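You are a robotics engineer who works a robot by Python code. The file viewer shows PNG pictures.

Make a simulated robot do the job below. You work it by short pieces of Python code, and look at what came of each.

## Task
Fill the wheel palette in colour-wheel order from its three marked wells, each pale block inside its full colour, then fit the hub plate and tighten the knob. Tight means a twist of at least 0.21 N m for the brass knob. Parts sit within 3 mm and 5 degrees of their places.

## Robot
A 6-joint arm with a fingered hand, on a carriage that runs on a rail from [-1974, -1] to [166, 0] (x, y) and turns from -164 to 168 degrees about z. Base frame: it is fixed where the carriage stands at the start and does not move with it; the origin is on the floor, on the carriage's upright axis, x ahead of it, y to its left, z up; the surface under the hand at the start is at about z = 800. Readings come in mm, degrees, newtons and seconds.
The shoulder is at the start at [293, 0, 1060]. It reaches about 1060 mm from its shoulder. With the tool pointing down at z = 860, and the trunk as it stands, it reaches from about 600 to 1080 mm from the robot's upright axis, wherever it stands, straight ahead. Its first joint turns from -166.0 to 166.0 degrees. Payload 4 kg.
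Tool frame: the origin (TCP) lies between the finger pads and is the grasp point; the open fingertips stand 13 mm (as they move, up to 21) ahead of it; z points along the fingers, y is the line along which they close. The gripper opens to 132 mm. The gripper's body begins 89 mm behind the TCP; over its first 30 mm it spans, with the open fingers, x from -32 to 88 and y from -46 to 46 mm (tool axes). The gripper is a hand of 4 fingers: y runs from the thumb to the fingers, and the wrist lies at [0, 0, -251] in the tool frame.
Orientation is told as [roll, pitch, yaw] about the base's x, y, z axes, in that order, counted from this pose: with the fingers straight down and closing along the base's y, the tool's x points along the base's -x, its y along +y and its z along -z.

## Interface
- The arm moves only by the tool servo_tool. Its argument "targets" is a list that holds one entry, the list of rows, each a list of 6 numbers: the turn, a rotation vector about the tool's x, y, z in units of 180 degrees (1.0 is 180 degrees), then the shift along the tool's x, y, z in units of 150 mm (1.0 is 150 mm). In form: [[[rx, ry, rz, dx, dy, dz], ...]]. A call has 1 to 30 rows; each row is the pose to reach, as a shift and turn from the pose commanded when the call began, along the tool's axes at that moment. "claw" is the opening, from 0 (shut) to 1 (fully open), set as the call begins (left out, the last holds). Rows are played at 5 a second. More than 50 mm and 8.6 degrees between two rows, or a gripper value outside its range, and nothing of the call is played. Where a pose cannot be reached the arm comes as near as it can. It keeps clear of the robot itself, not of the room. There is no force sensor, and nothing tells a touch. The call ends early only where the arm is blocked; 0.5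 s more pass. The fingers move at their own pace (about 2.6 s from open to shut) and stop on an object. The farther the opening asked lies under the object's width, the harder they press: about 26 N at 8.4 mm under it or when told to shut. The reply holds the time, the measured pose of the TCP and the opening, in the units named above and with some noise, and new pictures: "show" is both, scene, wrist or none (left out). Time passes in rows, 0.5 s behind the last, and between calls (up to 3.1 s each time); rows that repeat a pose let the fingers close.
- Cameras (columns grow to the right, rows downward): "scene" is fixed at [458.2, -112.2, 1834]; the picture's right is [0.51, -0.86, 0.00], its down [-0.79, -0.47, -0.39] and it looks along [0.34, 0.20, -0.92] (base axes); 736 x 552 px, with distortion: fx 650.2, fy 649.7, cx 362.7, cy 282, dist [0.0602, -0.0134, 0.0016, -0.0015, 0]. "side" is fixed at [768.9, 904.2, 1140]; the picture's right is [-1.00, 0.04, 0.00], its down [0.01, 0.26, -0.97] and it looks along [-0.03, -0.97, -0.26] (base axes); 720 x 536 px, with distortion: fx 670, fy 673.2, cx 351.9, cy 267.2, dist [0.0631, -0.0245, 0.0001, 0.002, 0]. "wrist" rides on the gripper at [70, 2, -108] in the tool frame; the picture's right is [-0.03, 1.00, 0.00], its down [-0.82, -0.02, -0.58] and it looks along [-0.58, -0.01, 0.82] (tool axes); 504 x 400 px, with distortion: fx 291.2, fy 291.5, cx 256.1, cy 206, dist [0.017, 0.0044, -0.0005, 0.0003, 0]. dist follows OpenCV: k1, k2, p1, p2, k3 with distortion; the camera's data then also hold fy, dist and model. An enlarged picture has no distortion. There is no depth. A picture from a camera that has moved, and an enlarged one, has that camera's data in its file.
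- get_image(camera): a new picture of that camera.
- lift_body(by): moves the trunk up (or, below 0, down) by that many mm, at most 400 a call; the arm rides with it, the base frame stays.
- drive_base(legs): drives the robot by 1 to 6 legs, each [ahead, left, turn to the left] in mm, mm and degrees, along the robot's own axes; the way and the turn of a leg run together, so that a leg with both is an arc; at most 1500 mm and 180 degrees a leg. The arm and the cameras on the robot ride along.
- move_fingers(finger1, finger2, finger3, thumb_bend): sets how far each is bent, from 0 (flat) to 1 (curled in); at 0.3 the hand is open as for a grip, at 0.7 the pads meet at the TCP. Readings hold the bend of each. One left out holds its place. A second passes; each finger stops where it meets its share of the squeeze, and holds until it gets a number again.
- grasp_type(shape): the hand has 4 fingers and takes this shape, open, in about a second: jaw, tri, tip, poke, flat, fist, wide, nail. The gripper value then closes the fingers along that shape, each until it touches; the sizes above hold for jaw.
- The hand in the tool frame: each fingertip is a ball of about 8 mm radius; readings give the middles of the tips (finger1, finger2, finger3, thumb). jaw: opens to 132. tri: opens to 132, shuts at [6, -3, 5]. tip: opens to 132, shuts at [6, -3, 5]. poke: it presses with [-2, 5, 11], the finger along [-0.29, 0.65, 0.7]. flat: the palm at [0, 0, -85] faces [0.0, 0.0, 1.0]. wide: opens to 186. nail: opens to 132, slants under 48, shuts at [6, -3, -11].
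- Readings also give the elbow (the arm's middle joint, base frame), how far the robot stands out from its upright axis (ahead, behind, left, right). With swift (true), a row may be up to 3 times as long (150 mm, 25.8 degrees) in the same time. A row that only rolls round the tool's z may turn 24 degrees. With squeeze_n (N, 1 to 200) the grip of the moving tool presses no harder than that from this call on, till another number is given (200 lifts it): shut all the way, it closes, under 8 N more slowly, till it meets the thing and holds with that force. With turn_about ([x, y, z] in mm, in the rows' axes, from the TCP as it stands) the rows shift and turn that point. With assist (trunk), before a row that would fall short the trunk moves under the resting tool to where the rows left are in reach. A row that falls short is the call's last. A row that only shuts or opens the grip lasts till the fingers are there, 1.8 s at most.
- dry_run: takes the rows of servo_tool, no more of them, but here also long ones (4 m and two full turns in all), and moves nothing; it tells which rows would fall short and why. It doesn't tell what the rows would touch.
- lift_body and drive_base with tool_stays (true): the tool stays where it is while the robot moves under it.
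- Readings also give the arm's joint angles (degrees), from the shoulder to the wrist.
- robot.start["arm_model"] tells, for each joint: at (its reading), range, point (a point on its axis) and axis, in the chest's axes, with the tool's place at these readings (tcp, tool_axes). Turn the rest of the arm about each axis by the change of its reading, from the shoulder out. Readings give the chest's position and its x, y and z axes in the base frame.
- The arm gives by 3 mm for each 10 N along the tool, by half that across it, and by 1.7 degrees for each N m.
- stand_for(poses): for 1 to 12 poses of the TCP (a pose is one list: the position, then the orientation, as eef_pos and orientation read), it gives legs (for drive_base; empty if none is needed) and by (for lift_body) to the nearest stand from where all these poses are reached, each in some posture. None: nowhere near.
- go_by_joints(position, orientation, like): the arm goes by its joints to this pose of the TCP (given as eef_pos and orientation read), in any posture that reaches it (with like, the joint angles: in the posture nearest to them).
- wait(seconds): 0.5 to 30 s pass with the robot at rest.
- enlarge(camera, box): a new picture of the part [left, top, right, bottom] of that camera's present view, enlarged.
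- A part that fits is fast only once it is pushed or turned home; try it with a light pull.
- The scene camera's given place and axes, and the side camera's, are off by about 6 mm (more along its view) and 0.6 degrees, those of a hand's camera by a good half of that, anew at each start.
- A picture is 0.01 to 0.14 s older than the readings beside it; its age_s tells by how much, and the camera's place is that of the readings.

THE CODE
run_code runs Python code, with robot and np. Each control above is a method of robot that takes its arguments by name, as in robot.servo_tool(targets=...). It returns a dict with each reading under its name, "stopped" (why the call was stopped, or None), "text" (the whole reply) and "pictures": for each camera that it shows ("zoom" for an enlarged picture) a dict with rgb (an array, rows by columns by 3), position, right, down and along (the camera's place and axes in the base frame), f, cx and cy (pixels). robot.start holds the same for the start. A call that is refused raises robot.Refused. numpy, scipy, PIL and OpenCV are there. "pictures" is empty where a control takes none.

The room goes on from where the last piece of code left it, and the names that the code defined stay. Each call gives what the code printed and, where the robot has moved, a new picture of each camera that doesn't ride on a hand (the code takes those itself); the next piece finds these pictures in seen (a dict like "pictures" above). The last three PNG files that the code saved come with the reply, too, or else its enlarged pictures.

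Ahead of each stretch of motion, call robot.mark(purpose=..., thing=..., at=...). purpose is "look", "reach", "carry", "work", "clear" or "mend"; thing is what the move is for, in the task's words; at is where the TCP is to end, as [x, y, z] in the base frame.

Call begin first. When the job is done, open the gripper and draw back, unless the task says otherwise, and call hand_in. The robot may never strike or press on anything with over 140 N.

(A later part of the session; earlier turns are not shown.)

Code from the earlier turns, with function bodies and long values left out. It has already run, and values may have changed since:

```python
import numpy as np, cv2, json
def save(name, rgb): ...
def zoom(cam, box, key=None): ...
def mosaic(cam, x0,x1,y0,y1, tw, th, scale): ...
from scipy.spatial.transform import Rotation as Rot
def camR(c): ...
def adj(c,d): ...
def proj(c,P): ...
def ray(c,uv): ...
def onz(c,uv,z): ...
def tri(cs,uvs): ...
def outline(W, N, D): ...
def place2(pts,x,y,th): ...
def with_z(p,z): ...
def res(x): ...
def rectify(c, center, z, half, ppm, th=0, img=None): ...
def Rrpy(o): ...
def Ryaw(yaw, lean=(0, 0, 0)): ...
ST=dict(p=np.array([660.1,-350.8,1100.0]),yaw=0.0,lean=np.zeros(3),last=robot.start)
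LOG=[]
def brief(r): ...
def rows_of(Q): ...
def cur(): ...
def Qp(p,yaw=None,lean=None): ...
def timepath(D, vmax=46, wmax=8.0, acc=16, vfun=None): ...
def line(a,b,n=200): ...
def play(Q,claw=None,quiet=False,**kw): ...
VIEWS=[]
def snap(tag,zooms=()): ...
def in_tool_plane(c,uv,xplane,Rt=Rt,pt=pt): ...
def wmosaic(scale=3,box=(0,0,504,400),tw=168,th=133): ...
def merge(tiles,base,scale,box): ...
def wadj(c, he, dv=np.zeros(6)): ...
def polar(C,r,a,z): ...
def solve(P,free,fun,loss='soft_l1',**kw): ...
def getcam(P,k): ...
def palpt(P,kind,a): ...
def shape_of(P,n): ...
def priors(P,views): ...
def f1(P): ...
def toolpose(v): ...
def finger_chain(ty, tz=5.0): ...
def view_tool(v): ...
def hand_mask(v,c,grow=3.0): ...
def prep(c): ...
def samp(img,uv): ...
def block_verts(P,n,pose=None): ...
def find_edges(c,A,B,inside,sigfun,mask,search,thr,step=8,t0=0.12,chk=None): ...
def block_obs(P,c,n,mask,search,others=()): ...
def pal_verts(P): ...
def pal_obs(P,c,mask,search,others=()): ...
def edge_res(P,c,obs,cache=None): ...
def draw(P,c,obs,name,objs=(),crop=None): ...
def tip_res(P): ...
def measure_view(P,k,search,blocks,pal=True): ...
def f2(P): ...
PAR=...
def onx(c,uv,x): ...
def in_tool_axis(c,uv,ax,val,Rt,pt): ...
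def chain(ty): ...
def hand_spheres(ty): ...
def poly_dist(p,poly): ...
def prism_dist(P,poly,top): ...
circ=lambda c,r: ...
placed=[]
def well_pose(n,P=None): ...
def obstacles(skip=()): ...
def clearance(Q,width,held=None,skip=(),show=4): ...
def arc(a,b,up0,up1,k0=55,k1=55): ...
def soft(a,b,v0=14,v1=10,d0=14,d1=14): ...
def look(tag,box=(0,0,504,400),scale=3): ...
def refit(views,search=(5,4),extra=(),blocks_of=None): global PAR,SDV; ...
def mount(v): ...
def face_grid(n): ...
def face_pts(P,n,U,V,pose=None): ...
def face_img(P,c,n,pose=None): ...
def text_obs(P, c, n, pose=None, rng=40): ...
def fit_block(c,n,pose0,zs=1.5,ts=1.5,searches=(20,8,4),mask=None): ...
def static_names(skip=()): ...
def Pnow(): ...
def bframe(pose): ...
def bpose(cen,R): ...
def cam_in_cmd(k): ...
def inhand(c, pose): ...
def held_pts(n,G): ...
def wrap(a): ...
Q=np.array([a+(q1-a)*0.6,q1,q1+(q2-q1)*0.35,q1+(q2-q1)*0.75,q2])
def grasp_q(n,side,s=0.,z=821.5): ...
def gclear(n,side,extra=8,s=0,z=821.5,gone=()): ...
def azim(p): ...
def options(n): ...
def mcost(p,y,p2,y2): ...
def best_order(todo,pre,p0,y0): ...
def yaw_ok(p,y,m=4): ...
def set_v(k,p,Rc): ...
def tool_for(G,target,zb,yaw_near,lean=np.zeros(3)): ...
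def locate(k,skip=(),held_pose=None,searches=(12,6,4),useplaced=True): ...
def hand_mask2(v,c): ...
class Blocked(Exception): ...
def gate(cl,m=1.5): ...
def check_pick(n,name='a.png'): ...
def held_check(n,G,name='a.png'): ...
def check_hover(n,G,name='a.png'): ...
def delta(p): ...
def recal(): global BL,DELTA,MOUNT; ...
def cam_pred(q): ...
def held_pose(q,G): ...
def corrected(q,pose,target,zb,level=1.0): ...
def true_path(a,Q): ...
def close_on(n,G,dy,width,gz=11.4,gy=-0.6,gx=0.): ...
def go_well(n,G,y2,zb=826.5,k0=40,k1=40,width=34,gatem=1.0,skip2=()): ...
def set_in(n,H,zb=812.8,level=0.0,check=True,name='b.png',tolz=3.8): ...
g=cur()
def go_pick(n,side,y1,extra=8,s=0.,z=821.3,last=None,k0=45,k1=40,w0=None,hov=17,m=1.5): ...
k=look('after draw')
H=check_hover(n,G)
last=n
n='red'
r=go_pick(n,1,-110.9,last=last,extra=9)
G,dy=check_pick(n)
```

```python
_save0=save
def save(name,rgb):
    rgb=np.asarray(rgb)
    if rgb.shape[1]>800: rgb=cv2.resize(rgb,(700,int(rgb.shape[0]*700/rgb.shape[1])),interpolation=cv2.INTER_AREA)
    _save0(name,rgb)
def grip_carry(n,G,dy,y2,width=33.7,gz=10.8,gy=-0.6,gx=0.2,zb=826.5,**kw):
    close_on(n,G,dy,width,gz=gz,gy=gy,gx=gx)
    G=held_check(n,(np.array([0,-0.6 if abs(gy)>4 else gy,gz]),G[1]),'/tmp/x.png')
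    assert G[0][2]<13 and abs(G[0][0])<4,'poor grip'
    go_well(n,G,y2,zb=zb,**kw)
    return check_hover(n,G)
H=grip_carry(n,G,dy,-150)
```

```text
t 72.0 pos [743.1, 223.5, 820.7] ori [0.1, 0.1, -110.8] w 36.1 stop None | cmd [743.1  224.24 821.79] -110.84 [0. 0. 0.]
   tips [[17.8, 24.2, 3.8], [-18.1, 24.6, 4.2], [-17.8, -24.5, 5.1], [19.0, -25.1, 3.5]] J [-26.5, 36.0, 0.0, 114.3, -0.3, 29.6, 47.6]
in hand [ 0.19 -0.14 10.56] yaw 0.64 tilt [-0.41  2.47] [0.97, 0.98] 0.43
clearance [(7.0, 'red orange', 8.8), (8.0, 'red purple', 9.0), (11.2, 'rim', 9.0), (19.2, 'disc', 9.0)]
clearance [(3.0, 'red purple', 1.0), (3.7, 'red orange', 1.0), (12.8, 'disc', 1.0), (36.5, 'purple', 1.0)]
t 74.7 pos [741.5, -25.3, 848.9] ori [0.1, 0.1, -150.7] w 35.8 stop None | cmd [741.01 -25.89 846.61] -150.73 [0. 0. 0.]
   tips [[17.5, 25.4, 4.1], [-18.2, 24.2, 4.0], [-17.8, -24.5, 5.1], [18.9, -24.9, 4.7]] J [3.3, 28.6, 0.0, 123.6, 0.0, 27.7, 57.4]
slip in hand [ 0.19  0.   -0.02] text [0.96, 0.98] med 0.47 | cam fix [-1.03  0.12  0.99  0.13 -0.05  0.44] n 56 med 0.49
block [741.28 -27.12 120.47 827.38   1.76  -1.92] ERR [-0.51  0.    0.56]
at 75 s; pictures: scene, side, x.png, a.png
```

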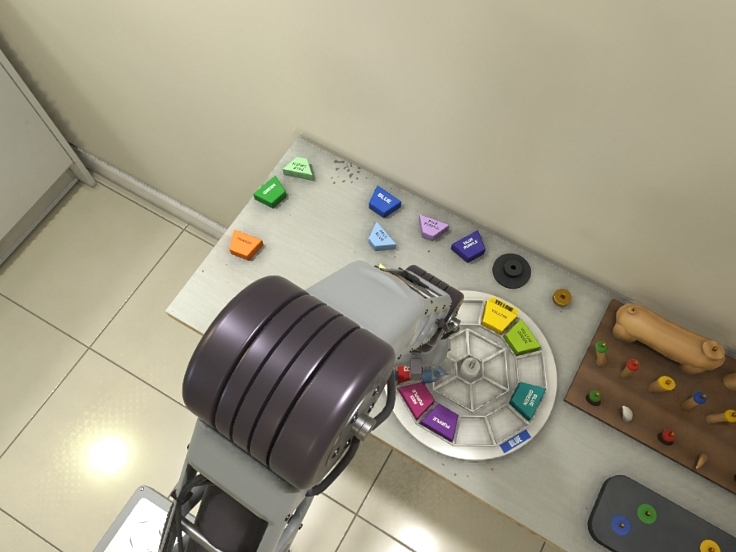

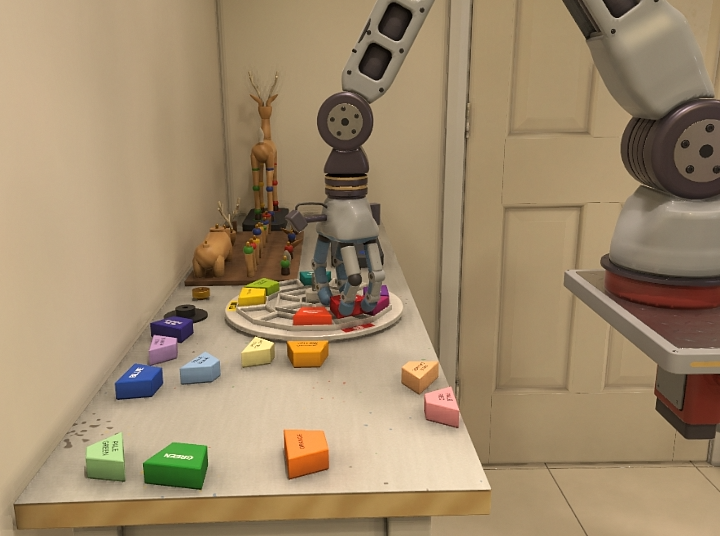

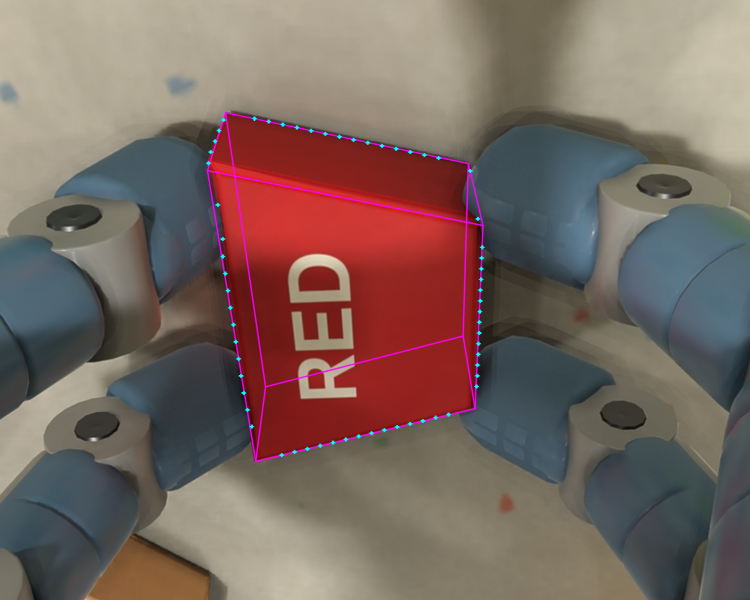

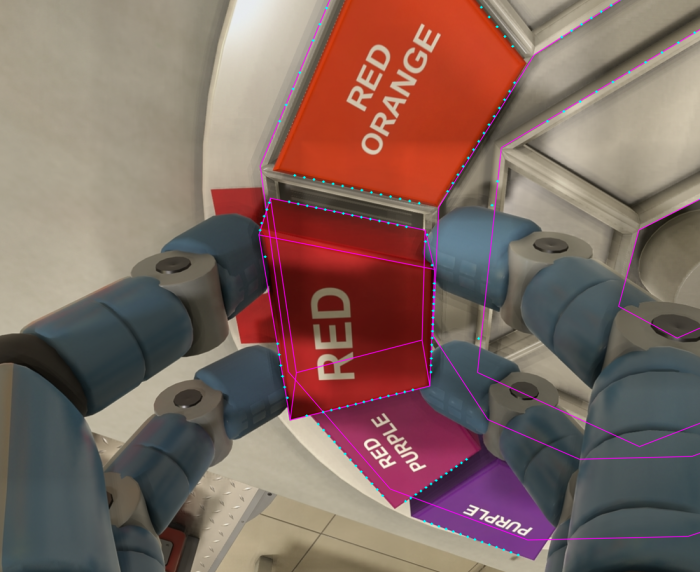

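```python
_draw0=draw
def draw(P,c,obs,name,objs=(),crop=None):
    if name and not name.startswith('/tmp'): _draw0(P,c,obs,name,objs,crop)
set_in(n,H,zb=814.2)
last=n; n='orange'
r=go_pick(n,0,-81.8,last=last,extra=9)
G,dy=check_pick(n,None)
assert np.abs(G[0][:2]).max()<5 and abs(dy)<3
H=grip_carry(n,G,dy,-30)
```

```text
t 75.6 pos [742.1, -26.4, 833.9] ori [0.0, 0.0, -151.0] w 36.9 stop None | cmd [741.52 -25.89 833.86] -151.29 [0. 0. 0.]
   tips [[17.5, 25.4, 4.1], [-18.6, 23.4, 4.0], [-17.8, -24.5, 5.1], [18.9, -24.9, 4.7]] J [3.3, 30.3, 0.0, 123.6, -0.1, 26.0, 57.9]
slip in hand [-0.98 -0.22  1.04] text [0.96, 0.98] med 0.97 | cam fix [-0.2   0.1   0.01  0.13  0.05  0.21] n 65 med 0.38
block [741.31 -27.18 119.42 812.72   2.79  -0.44] ERR [-0.47 -0.06 -0.49]
clearance [(4.2, 'red', 0.0), (4.5, 'red purple', 0.0), (5.5, 'red orange', 0.0), (8.9, 'orange', 12.0)]
clearance [(38.5, 'green', 1.0), (86.8, 'pale red', 1.0), (108.7, 'pale green', 1.0), (127.3, 'pale orange', 1.0)]
t 79.7 pos [791.0, 331.3, 839.1] ori [0.0, -0.2, -81.7] w 47.1 stop None | cmd [789.26 330.48 838.21] -81.83 [0. 0. 0.]
   tips [[18.0, 31.2, 5.3], [-18.3, 31.5, 5.0], [-18.0, -31.2, 5.4], [18.8, -30.2, 4.6]] J [-33.7, 42.8, 0.0, 95.5, -0.2, 41.8, 25.7]
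cam fix [-0.33  0.79  0.35  0.03 -0.07 -0.03] n 30 med 0.11 | block [ 0.09 -0.43 -0.19 -0.36] in tool [-1.31  0.1  28.26] yaw -0.16 [0.96, 0.95]
t 82.0 pos [791.7, 329.7, 821.5] ori [0.0, -0.1, -81.9] w 33.2 stop None | cmd [790.17 329.08 820.75] -81.98 [0. 0. 0.]
   tips [[17.9, 23.8, 4.6], [-17.5, 18.1, 4.8], [-18.0, -15.8, 3.0], [18.8, -25.0, 5.2]] J [-33.5, 44.3, 0.0, 95.7, -0.2, 40.0, 25.5]
in hand [ 4.85 -3.08 10.13] yaw -9.73 tilt [2.22 0.35] [0.93, 0.92] 0.56
Traceback (most recent call last):
  File "code47", line 10, in <module>
    H=grip_carry(n,G,dy,-30)
  File "code46", line 10, in grip_carry
    assert G[0][2]<13 and abs(G[0][0])<4,'poor grip'
           ^^^^^^^^^^^^^^^^^^^^^^^^^^^^^
AssertionError: poor grip
at 82 s; pictures: scene, side, b.png
```

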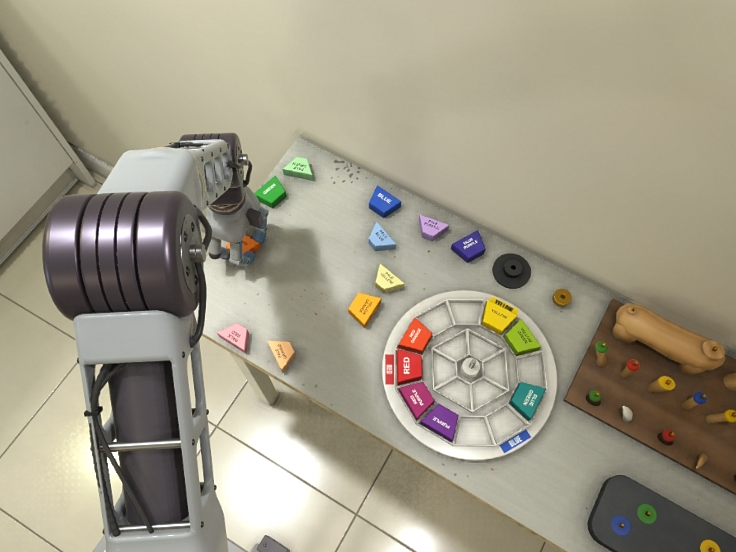

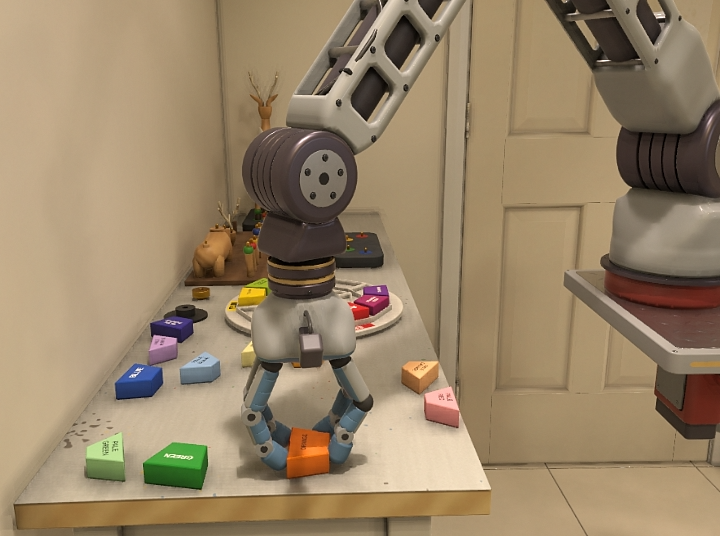

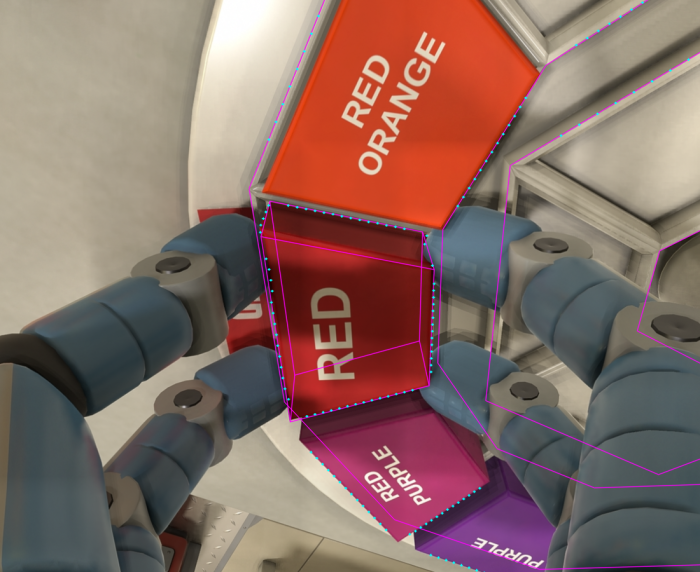

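```python
G=held_check(n,(np.array([4.85,-3.08,10.13]),Rot.from_euler('z',9.7,degrees=True).as_matrix()@G[1]),'b.png')
r=go_well(n,G,-20,zb=827)
H=check_hover(n,G)
```

```text
in hand [ 4.87 -3.01 10.18] yaw -9.71 tilt [2.85 0.36] [0.93, 0.92] 0.62
clearance [(7.0, 'red orange', 10.8), (12.0, 'rim', 11.0), (20.0, 'disc', 11.0), (33.9, 'yellow orange', 6.0)]
clearance [(7.5, 'red orange', 0.2), (13.2, 'disc', 1.0), (30.9, 'yellow', 1.0), (40.5, 'post', 1.0)]
t 85.1 pos [845.6, -24.9, 849.5] ori [0.2, 0.0, -20.5] w 32.6 stop None | cmd [843.86 -24.39 847.15] -20.38 [0. 0. 0.]
   tips [[17.6, 23.2, 4.9], [-18.0, 24.0, 5.1], [-18.4, -24.9, 4.5], [19.5, -23.8, 4.9]] J [2.5, 37.6, 0.0, 104.3, 0.3, 38.1, -72.3]
slip in hand [-0.  0. -0.] text [] med -1 | cam fix [ 0.65  0.97  1.26  0.1  -0.18 -0.15] n 147 med 0.58
block [839.61 -26.25  59.77 828.4    2.89  -0.85] ERR [ 0.97  1.02 -0.14]
at 85 s; pictures: scene, side, b.png, a.png
```

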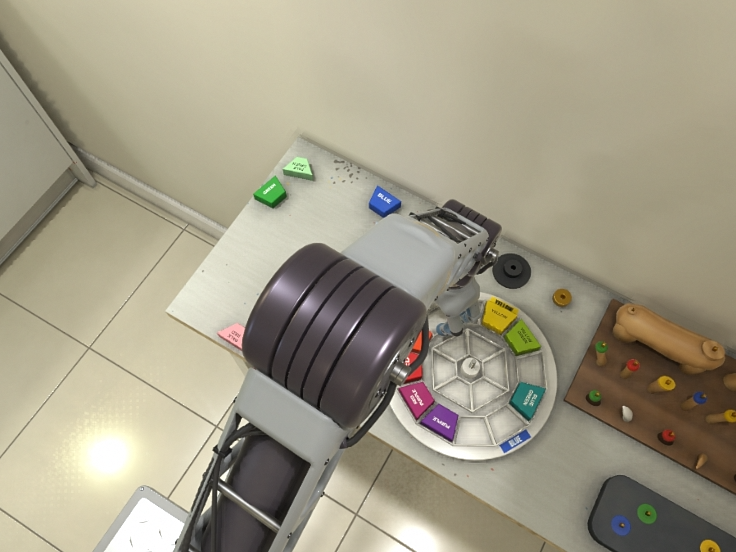

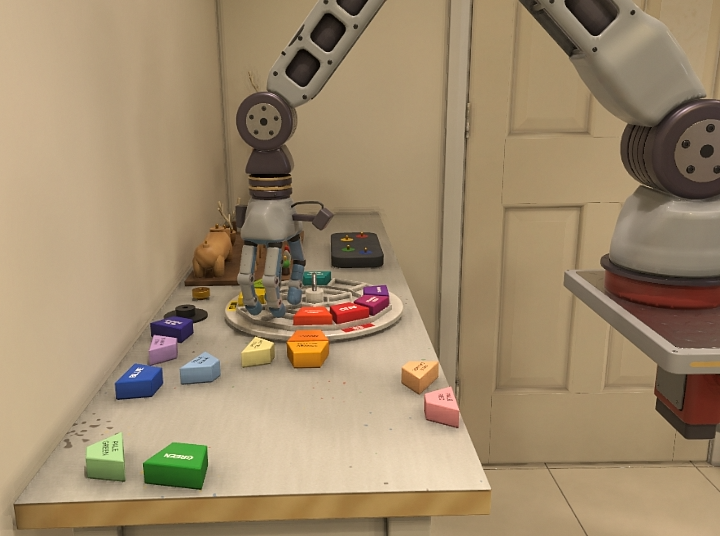

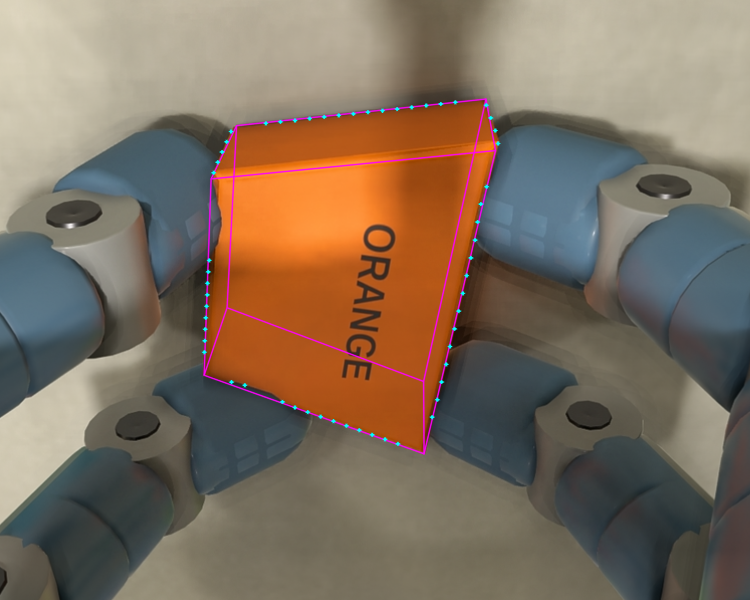

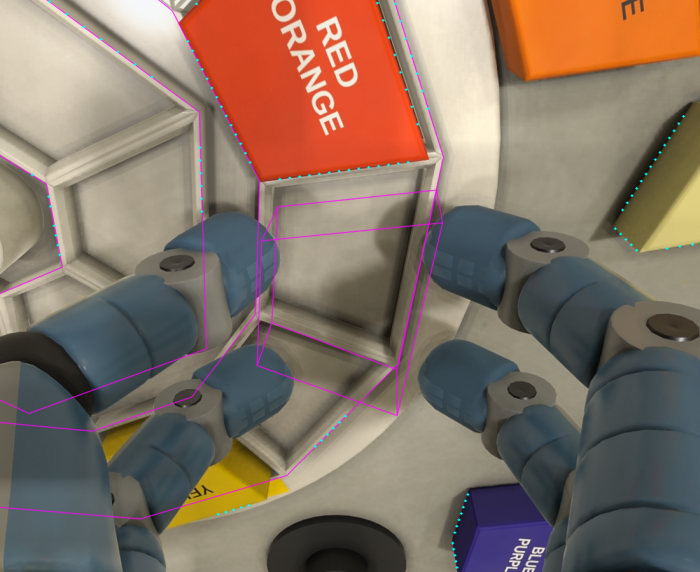

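```python
p=zoom('side',[240,290,380,394]); save('a.png',p['rgb'])
save('b.png',VIEWS[-1]['M']['rgb'])
print([ (l[3],l[4]) for l in LOG[-3:]])
```

```text
[(47.1, [[18.0, 31.2, 5.3], [-18.3, 31.5, 5.0], [-18.0, -31.2, 5.4], [18.8, -30.2, 4.6]]), (33.2, [[17.9, 23.8, 4.6], [-17.5, 18.1, 4.8], [-18.0, -15.8, 3.0], [18.8, -25.0, 5.2]]), (32.6, [[17.6, 23.2, 4.9], [-18.0, 24.0, 5.1], [-18.4, -24.9, 4.5], [19.5, -23.8, 4.9]])]
at 85 s; pictures: a.png, b.png
```

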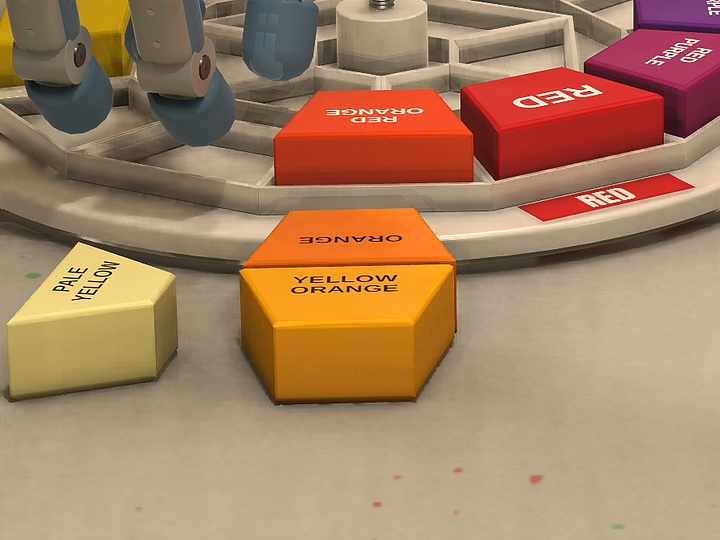

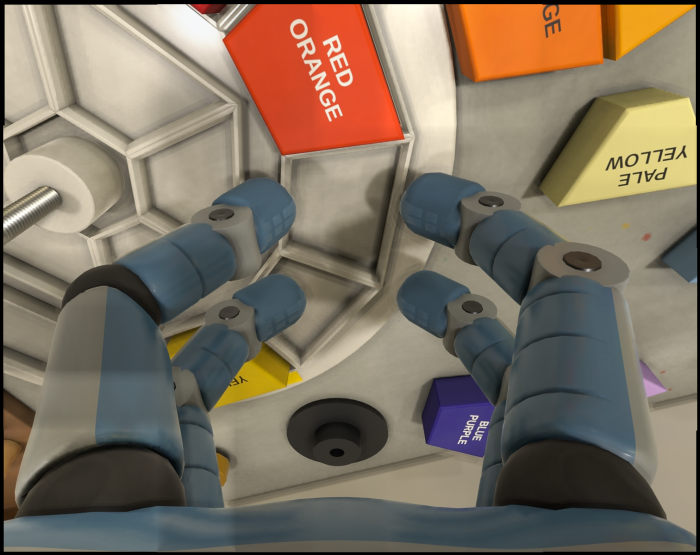

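```python
MD2=mosaic('side',150,470,265,400,140,104,5); c2=adj(MD2,PAR['side'])
OR_OLD=PAR['orange'].copy()
for nn,p0 in (('yellow orange',PAR['yellow orange']),('pale yellow',PAR['pale yellow'])):
    pose2,inf2=fit_block(c2,nn,np.r_[p0,PAR['zt'][0]],zs=0.1,ts=0.1,searches=(9,9,5)); print(nn,pose2[:3],p0,inf2['med'],inf2['sd'][:3])
    if nn=='yellow orange': PAR[nn]=pose2[:3].copy()
print(onz(c2,proj(c2,onz(adj(p,PAR['side']),np.array([[288,210.],[423,209],[456,262],[245,263]]),821)),821))
P4=onz(adj(p,PAR['side']),np.array([[456,262.],[245,263],[288,210.],[423,209]]),821.3)
u=(P4[0]+P4[1]-P4[2]-P4[3]); PAR['orange']=np.r_[P4.mean(0)[:2],np.degrees(np.arctan2(u[1],u[0]))]; print(PAR['orange'])
k=len(VIEWS)-1; cw,li=locate(k,['orange','yellow orange'])
P=Pnow()
for s_ in (14,8,4):
    o1=block_obs(P,c2,'orange',c2['bad'],min(s_,6),['yellow orange']); o2=block_obs(P,cw,'orange',cw['bad']|hand_mask2(VIEWS[k],cw),s_); tx=text_obs(P,c2,'orange')
    P,s,sd=solve(P,['orange'],lambda P:np.concatenate([edge_res(P,c2,o1)/1.5,edge_res(P,cw,o2)/1.5]+[(proj(c2,face_pts(P,'orange',uv[0],uv[1]))-px) for uv,px,sc in tx]),loss='cauchy')
print(P['orange'],len(tx)); PAR['orange']=P['orange'].copy()
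draw(P,c2,o1,'a.png',['orange','yellow orange','pale yellow','red orange','red'])
for nn in ('red orange','red','red purple','purple'):
    print(nn,fit_block(c2,nn,np.r_[well_pose(nn),812.4],zs=1,ts=1,searches=(20,))[0]-np.r_[well_pose(nn),812.4,0,0])
```

```text
yellow orange [796.17  91.88 -89.96] [796.14  90.21 -90.  ] 0.569744827116931 [0.18 0.31 0.58]
pale yellow [857.12  81.95 -12.63] [857.19  81.28 -12.33] 0.4476601750693079 [0.1  0.33 0.36]
[[812.87  30.71 821.  ]
 [776.91  31.93 821.  ]
 [768.29  71.06 821.  ]
 [822.23  68.83 821.  ]]
[795.05  51.42  89.45]
[795.72  49.7   90.44] 2
red orange [ 0.14 -1.53 -0.05  0.04  0.01  0.  ]
red [ 0.19 -1.37  0.02  0.04  0.01  0.  ]
red purple [-1.28 -1.51  0.23  0.05 -0.03  0.02]
purple [ 0.03 -1.28  0.02  0.04 -0.01  0.  ]
at 85 s; pictures: a.png
```

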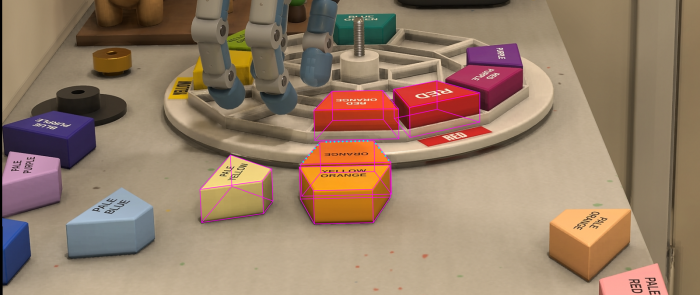

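```python
yaw=-14.6; lean=17*np.array([np.cos(np.radians(75.4)),np.sin(np.radians(75.4)),0]); Rt=Ryaw(yaw,lean)
def pq(ball):
    q=np.r_[np.array(ball)-Rt@[-18,0,5.],yaw,lean]; q[:3]-=delta(q); return q
a=cur(); s0=pq([829.6,46.6,822.0]); s1=pq([770,45.5,822.0]); s2=pq([736,51,822.0])
Q1=timepath(arc(a,s0,0,10,25,22),vfun=soft(a,s0,99,10,0,10))
print(len(Q1),clearance(true_path(a,Q1),8,show=5))
u=np.linspace(0,1,200)[:,None]; D=(1-u)**2*s0+2*u*(1-u)*s1+u*u*s2
Q2=timepath(D,vmax=14,acc=7); print(len(Q2),clearance(true_path(s0,Q2),8,skip=['orange'],show=5))
gate(clearance(true_path(a,Q1),8)); gate(clearance(true_path(s0,Q2),8,skip=['orange']))
robot.mark(purpose='mend',thing='orange block',at=[float(x) for x in s2[:3]])
r=play(np.r_[Q1,Q2],claw=6/132)
k=look('pushed'); save('a.png',VIEWS[k]['M']['rgb'])
```

```text
7 [(2.5, 'orange', 7.0), (3.1, 'pale yellow', 7.0), (4.2, 'yellow orange', 7.0), (6.8, 'red orange', 7.0), (9.1, 'disc', 7.0)]
9 [(1.2, 'yellow orange', 6.0), (3.1, 'pale yellow', 0.0), (3.1, 'red orange', 3.0), (6.2, 'disc', 3.8), (6.4, 'red', 6.2)]
clearance [(2.5, 'orange', 7.0), (3.1, 'pale yellow', 7.0), (4.2, 'yellow orange', 7.0), (6.8, 'red orange', 7.0)]
clearance [(1.2, 'yellow orange', 6.0), (3.1, 'pale yellow', 0.0), (3.1, 'red orange', 3.0), (6.2, 'disc', 3.8)]
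Traceback (most recent call last):
  File "code51", line 10, in <module>
    gate(clearance(true_path(a,Q1),8)); gate(clearance(true_path(s0,Q2),8,skip=['orange']))
                                        ~~~~^^^^^^^^^^^^^^^^^^^^^^^^^^^^^^^^^^^^^^^^^^^^^^^
  File "code30", line 52, in gate
    if cl[0][0]<m: raise Blocked(cl)
                   ^^^^^^^^^^^^^^^^^
Blocked: [(1.2, 'yellow orange', 6.0), (3.1, 'pale yellow', 0.0), (3.1, 'red orange', 3.0), (6.2, 'disc', 3.8)]
at 85 s; pictures: none, as the robot has not moved
```

```python
s0=pq([829.2,46.6,822.3]); s1=pq([765,45.6,822.3]); s2=pq([734,47.5,822.3])
Q1=timepath(arc(a,s0,0,10,25,22),vfun=soft(a,s0,99,10,0,10))
D=(1-u)**2*s0+2*u*(1-u)*s1+u*u*s2; Q2=timepath(D,vmax=14,acc=7)
gate(clearance(true_path(a,Q1),8)); gate(clearance(true_path(s0,Q2),8,skip=['orange']))
robot.mark(purpose='mend',thing='orange block',at=[float(x) for x in s2[:3]])
r=play(np.r_[Q1,Q2],claw=6/132)
k=look('pushed'); save('a.png',VIEWS[k]['M']['rgb'])
```

```text
clearance [(2.8, 'orange', 7.0), (3.5, 'pale yellow', 7.0), (4.5, 'yellow orange', 7.0), (6.7, 'red orange', 7.0)]
clearance [(2.5, 'yellow orange', 6.0), (3.1, 'red orange', 4.0), (3.5, 'pale yellow', 0.0), (5.0, 'red', 6.2)]
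t 88.6 pos [718.3, 51.8, 831.7] ori [0.0, 17.1, -14.6] w 5.7 stop None | cmd [717.83  53.   831.59] -14.6 [ 4.29 16.45  0.  ]
   tips [[17.9, 11.1, 4.6], [-18.2, 11.1, 4.6], [-17.8, -11.5, 4.9], [19.2, -11.4, 4.9]] J [-3.9, 35.7, 0.0, 115.1, 7.4, 45.8, -77.5]
at 89 s; pictures: scene, side, a.png
```

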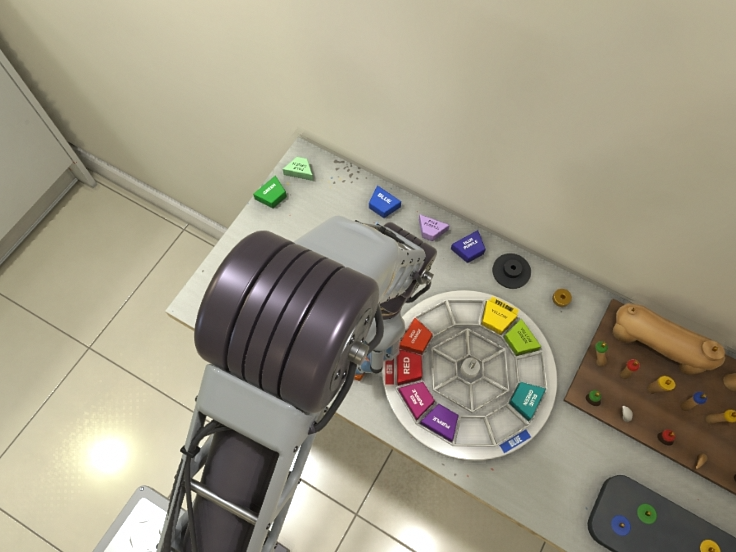

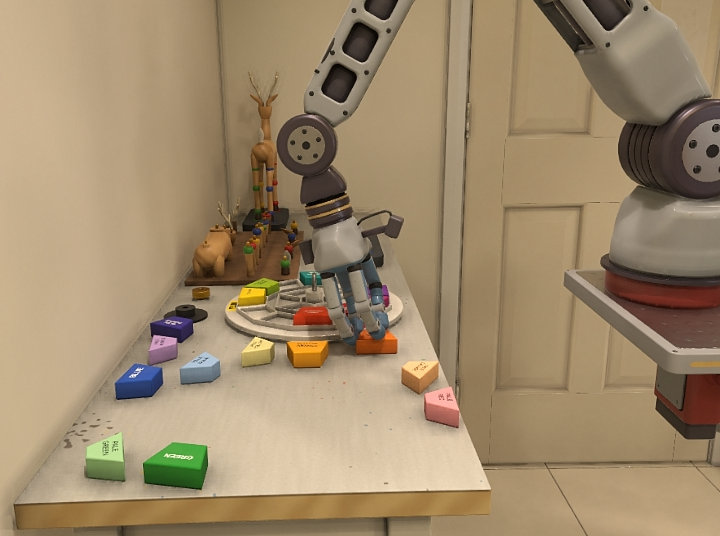

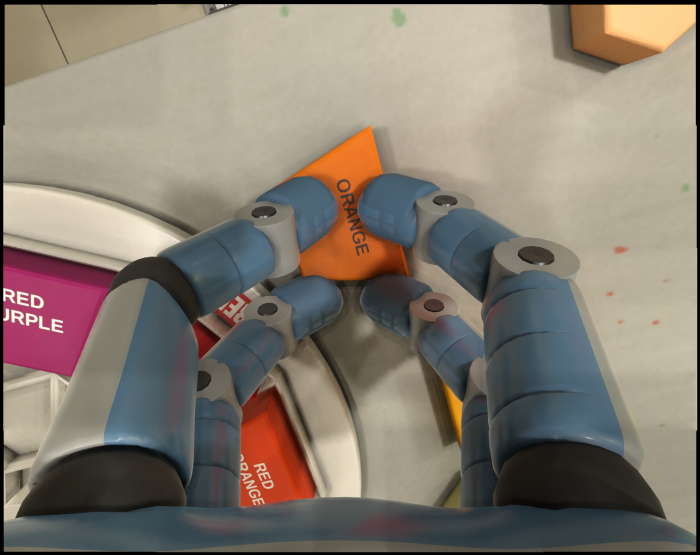

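```python
MD2=mosaic('side',270,460,290,400,140,104,5); c2=adj(MD2,PAR['side'])
PAR['orange']=np.array([703.5,50.5,90.4])
cw,li=locate(k,['orange']); P=Pnow(); mk=cw['bad']|hand_mask2(VIEWS[k],cw)
for s_ in (20,10,5):
    o1=block_obs(P,c2,'orange',c2['bad'],s_); o2=block_obs(P,cw,'orange',mk,s_)
    P,s,sd=solve(P,['orange'],lambda P:np.concatenate([edge_res(P,c2,o1)/1.5,edge_res(P,cw,o2)/1.5]),loss='cauchy')
print(P['orange'],li['fix'],li['n'],np.median(np.abs(edge_res(P,c2,o1)))); PAR['orange']=P['orange'].copy()
print('yo',fit_block(c2,'yellow orange',np.r_[PAR['yellow orange'],PAR['zt'][0]],zs=0.1,ts=0.1,searches=(9,5))[0])
print(gclear('orange',0,extra=8,z=821))
n='orange'; a=cur(); g=grasp_q(n,0,0,821.3); gt=g.copy(); g[:3]-=delta(g); g[2]+=18
Q=timepath(arc(a,g,6,2,14,10)); print(Q.round(1)); 
for w_ in (8,25,46): print(w_,clearance(true_path(a,Q)[(0 if w_==8 else 2 if w_==25 else 3):],w_))
```

```text
Traceback (most recent call last):
  File "code53", line 6, in <module>
    o1=block_obs(P,c2,'orange',c2['bad'],s_); o2=block_obs(P,cw,'orange',mk,s_)
                               ~~^^^^^^^
KeyError: 'bad'
at 89 s; pictures: 770_zoom.png, 771_zoom.png, 772_zoom.png
```

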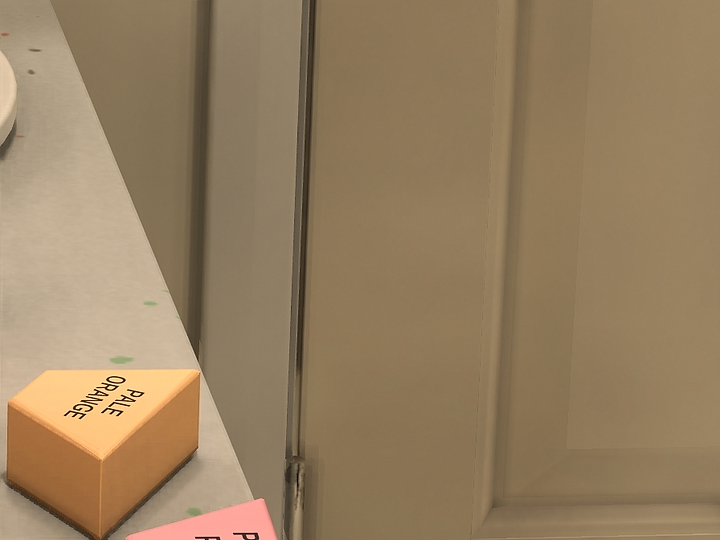

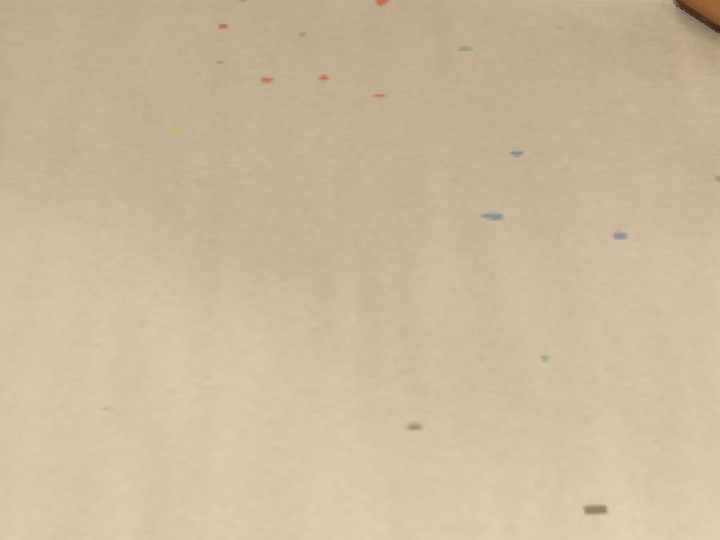

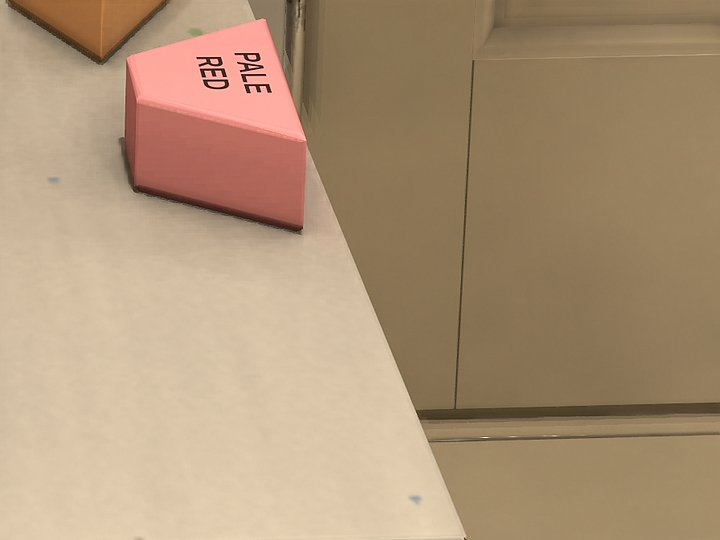

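```python
prep(c2)
for s_ in (20,10,5):
    o1=block_obs(P,c2,'orange',c2['bad'],s_); o2=block_obs(P,cw,'orange',mk,s_)
    P,s,sd=solve(P,['orange'],lambda P:np.concatenate([edge_res(P,c2,o1)/1.5,edge_res(P,cw,o2)/1.5]),loss='cauchy')
print(P['orange'],li['fix'],li['n'],np.median(np.abs(edge_res(P,c2,o1)))); PAR['orange']=P['orange'].copy()
print('yo',fit_block(c2,'yellow orange',np.r_[PAR['yellow orange'],PAR['zt'][0]],zs=0.1,ts=0.1,searches=(9,5))[0])
print(gclear('orange',0,extra=8,z=821))
n='orange'; a=cur(); g=grasp_q(n,0,0,821.3); gt=g.copy(); g[:3]-=delta(g); g[2]+=18
Q=timepath(arc(a,g,8,2,14,10)); print(Q.round(1)); 
for w_ in (8,25,46): print(w_,clearance(true_path(a,Q)[(0 if w_==8 else 1 if w_==25 else 2):],w_))
```

```text
[704.34  50.39  89.09] [-0.36 -0.63  0.69 -0.08  0.06 -0.07] 29 2.0739030588135416
yo [796.25  91.67 -89.78 800.43  -0.1    0.  ]
[(3.7, 'disc', 1.0), (8.7, 'red', 1.0), (9.1, 'rim', 1.0), (28.0, 'red purple', 1.0)]
[[717.8  53.  839.2 -14.6   4.3  16.5   0. ]
 [715.4  52.8 847.3 -12.3   3.6  13.6   0. ]
 [711.   52.5 849.1  -8.1   2.3   8.7   0. ]
 [706.6  52.1 847.4  -4.    1.    3.7   0. ]
 [704.   51.9 843.8  -1.5   0.2   0.7   0. ]
 [703.4  51.9 838.5  -0.9   0.    0.    0. ]]
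8 [(-0.3, 'orange', 0.0), (14.1, 'red', 0.0), (15.2, 'disc', 0.0), (17.7, 'rim', 0.0)]
25 [(2.9, 'orange', 0.0), (13.7, 'red', 0.0), (16.6, 'disc', 0.0), (19.8, 'rim', 0.0)]
46 [(9.3, 'orange', 4.0), (16.1, 'red', 0.0), (17.1, 'disc', 4.0), (20.9, 'rim', 4.0)]
at 89 s; pictures: none, as the robot has not moved
```

```python
robot.mark(purpose='mend',thing='orange block',at=[float(x) for x in gt[:3]])
r=play(Q,claw=46/132)
G,dy=check_pick(n,None)
assert np.abs(G[0][:2]).max()<5 and abs(dy)<5
def bend_of(y): return 0.3+(74-y)/165
def close_on(n,G,dy,tipy,gz=10.8,gy=-0.6,gx=0.,purpose='reach',tips=None):
    a=cur(); Rt=Ryaw(a[3],a[4:7]); g=a.copy(); d=G[0]-[gx,gy,gz]
    g[:3]+=Rt@d; g[3]+=dy
    robot.mark(purpose=purpose,thing=n+' block',at=[float(x) for x in g[:3]])
    m=g.copy(); m[2]=a[2]-0.4*(a[2]-g[2]); play([m,m+(g-m)*0.7,g],quiet=True)
    yp,ym=(tipy,tipy) if tips is None else tips
    r=robot.move_fingers(finger1=bend_of(yp),finger2=bend_of(yp),finger3=bend_of(ym),thumb_bend=bend_of(ym)); ST['last']=r; brief(r); print('   bend',r['bend'])
    return r
r=close_on(n,G,dy,23.7,gz=11.0,purpose='mend')
G=held_check(n,(np.array([0,-0.6,11]),G[1]),'b.png')
```

```text
t 90.2 pos [703.7, 51.7, 838.9] ori [-0.1, -0.1, -0.8] w 45.4 stop None | cmd [703.38  51.87 838.49] -0.91 [0. 0. 0.]
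   tips [[17.2, 31.4, 4.1], [-17.4, 31.4, 6.2], [-18.1, -31.0, 5.6], [19.2, -30.6, 6.3]] J [-7.2, 27.0, 0.0, 129.6, -0.1, 23.4, -82.0]
cam fix [-1.29  0.06 -0.56 -0.08 -0.2   0.19] n 123 med 0.54 | block [ 0.14  0.65  0.7  -0.4 ] in tool [-0.9   0.57 28.68] yaw 0.5 [0.96, 0.94]
t 92.3 pos [704.5, 52.1, 821.0] ori [-0.1, 0.0, -0.2] w 34.9 stop None | cmd [704.29  53.03 820.8 ] -0.41 [0. 0. 0.]
   tips [[19.0, 25.4, 5.7], [-17.6, 24.8, 5.4], [-18.1, -25.1, 5.1], [18.6, -24.6, 5.5]] J [-7.3, 29.4, 0.0, 129.6, -0.1, 21.0, -82.3]
   bend [0.6, 0.6, 0.6, 0.61]
in hand [-0.58  0.13 10.9 ] yaw 0.05 tilt [1.01 1.55] [0.93, 0.9] 0.55
at 92 s; pictures: scene, side, b.png
```

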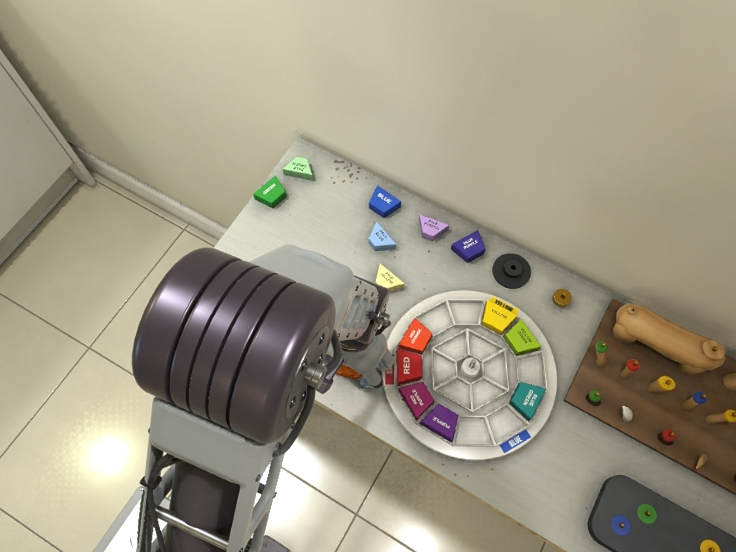

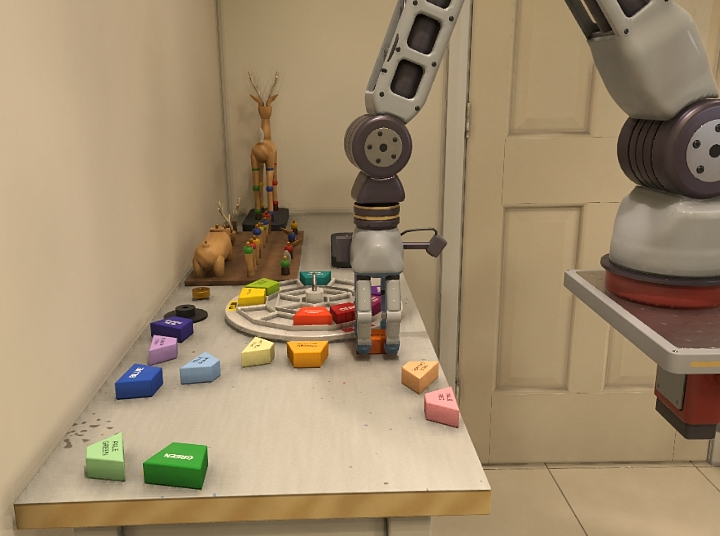

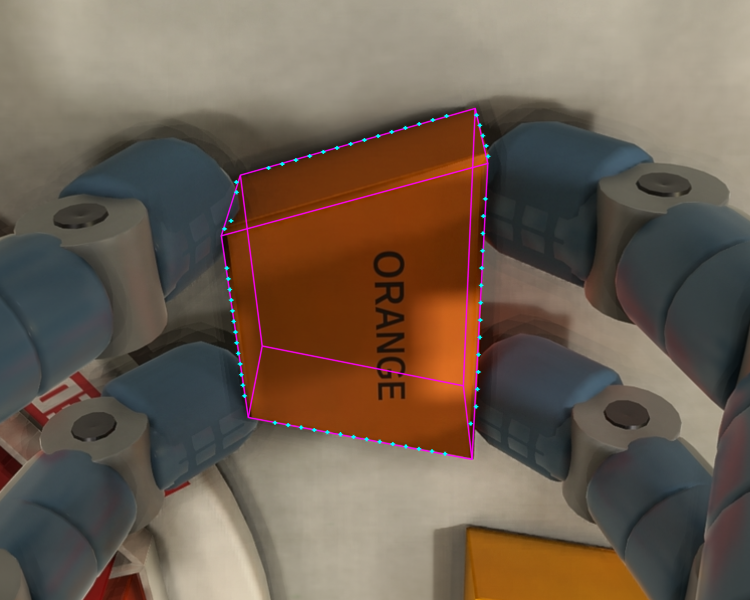

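```python
_ch0=check_hover
def check_hover(n,G,name='a.png'):
    H=_ch0(n,G,name); assert H['tx']>=1,'block not seen in the hand'; return H
r=go_well(n,G,-30)
H=check_hover(n,G)
```

```text
clearance [(6.8, 'red orange', 6.8), (11.6, 'rim', 7.0), (12.9, 'disc', 0.0), (14.1, 'red', 2.5)]
clearance [(3.3, 'red orange', 1.0), (13.0, 'disc', 1.0), (36.5, 'red', 1.0), (37.5, 'yellow', 1.0)]
t 94.5 pos [837.5, -24.1, 846.4] ori [0.2, 0.0, -30.2] w 33.3 stop None | cmd [837.67 -25.34 847.32] -30.14 [0. 0. 0.]
   tips [[18.7, 24.1, 5.0], [-18.1, 24.9, 7.4], [-17.9, -25.4, 4.3], [18.5, -23.8, 4.1]] J [2.6, 36.9, 0.0, 106.1, 0.3, 37.0, -62.7]
slip in hand [-0.13 -1.25  1.09] text [0.93, 0.91] med 0.42 | cam fix [0.04 0.3  3.84 0.1  0.68 0.17] n 107 med 0.88
block [836.8  -27.73  62.51 828.47  -1.3    1.12] ERR [-1.85 -0.45  2.6 ]
at 95 s; pictures: scene, side, a.png
```

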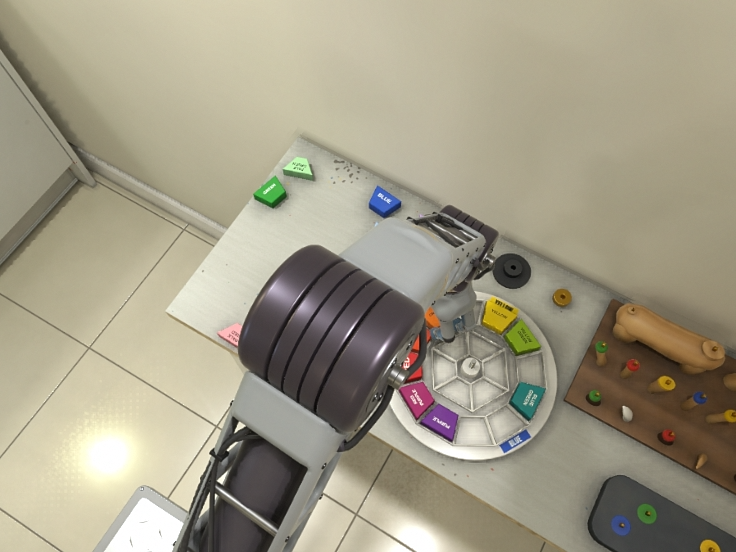

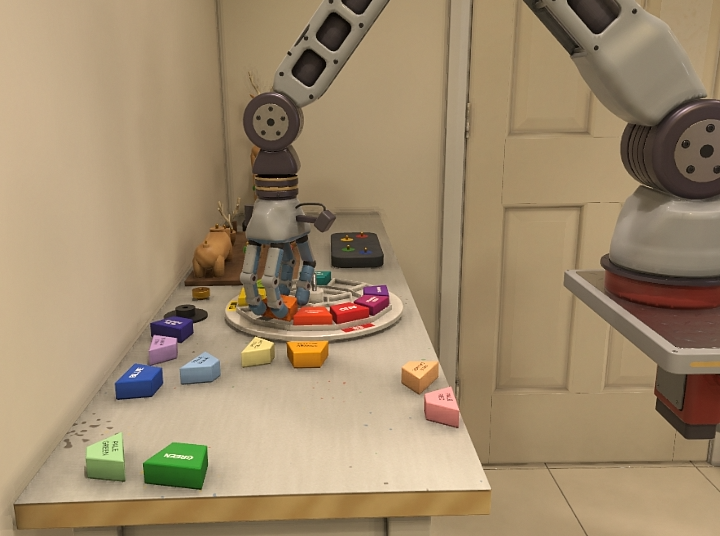

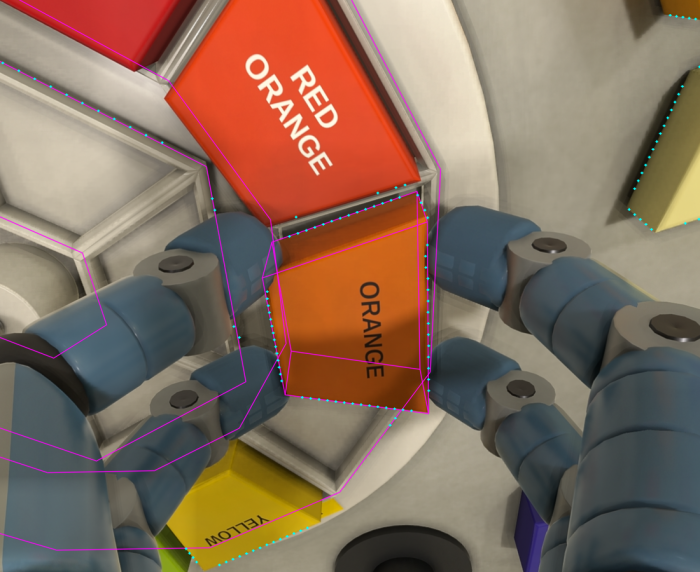

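```python
def locate(k,skip=(),held_pose=None,useplaced=True):
    set_v(k,*cam_pred(VIEWS[k]['cmd']))
    P0=Pnow(); v=VIEWS[k]; prep(v['M']); key='v%d'%k; v0=P0[key].copy()
    c=getcam(P0,k); mask=v['M']['bad']|hand_mask2(v,c)
    if held_pose is not None:
        u=proj(c,block_verts(P0,skip[0],held_pose)); m=np.zeros_like(mask); cv2.fillConvexPoly(m,cv2.convexHull(u.astype(np.int32)),1); mask=mask|cv2.dilate(m,np.ones((13,13),np.uint8))
    bl=static_names(skip); TX=[]
    for nn in bl:
        V=block_verts(P0,nn)[:4]
        if ((V-c['position'])@c['along']).min()<40: continue
        uv=proj(c,V.mean(0))
        if not(0<uv[0]<mask.shape[1] and 0<uv[1]<mask.shape[0]) or np.linalg.norm(V.mean(0)-c['position'])>230: continue
        for uvl,px,sc in text_obs(P0,c,nn,rng=40):
            if sc>0.85: TX.append((nn,uvl,px))
    def txres(P):
        cc=getcam(P,k); return np.concatenate([np.zeros(0)]+[(proj(cc,face_pts(P,nn,u_[0],u_[1]))-px)/(4 if nn in placed else 1.5) for nn,u_,px in TX])
    pri=lambda P:np.r_[(P[key]-v0)[:3]/1.0,(P[key]-v0)[3:]/0.15]
    starts=[v0,v0+np.r_[np.array(v['r']['eef_pos'])-v['cmd'][:3]-[0.9,0,0],0,0,0]]
    if TX: starts.append(solve(P0,[key],lambda P:np.r_[txres(P),pri(P)],loss='linear')[0][key])
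    best=None
    for st in starts:
        P=dict(P0); P[key]=st.copy()
        for s_ in (12,6,4):
            c=getcam(P,k); o=[]; o2=[]
            for nn in bl:
                if nn not in placed: o+=block_obs(P,c,nn,mask,s_,bl)
                elif useplaced: o2+=[x for x in block_obs(P,c,nn,mask,s_,bl) if x[1]<4 and x[2]<4]
            o+=pal_obs(P,c,mask,min(s_,8),bl)
            P,s,sd=solve(P,[key],lambda P:np.r_[edge_res(P,getcam(P,k),o)/1.5,edge_res(P,getcam(P,k),o2)/6,txres(P),pri(P)],loss='cauchy')
        c=getcam(P,k); e=np.abs(edge_res(P,c,o)); e2=np.abs(edge_res(P,c,o2))
        score=np.exp(-(e/1.2)**2).sum()+0.5*np.exp(-(e2/4)**2).sum()+8*np.exp(-txres(P)**2).sum()-2*(pri(P)**2).sum()**0.5
        if best is None or score>best[0]: best=(score,P,c,o,o2,sd,e)
    score,P,c,o,o2,sd,e=best; PAR[key]=P[key]
    return c,dict(o=o+o2,sd=sd[key],n=len(e),med=float(np.median(e)) if len(e) else -1,P=P,fix=P[key]-v0,tx=len(TX),txres=txres(P))
H=check_hover(n,G)
```

```text
slip in hand [-0.12 -1.25  1.08] text [0.93, 0.91] med 0.42 | cam fix [-1.37  0.99  0.29  0.21 -0.14  0.01] n 117 med 0.68
block [837.08 -26.95  62.35 825.71  -1.17   0.29] ERR [-1.56  0.33  2.44]
at 95 s; pictures: a.png
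```

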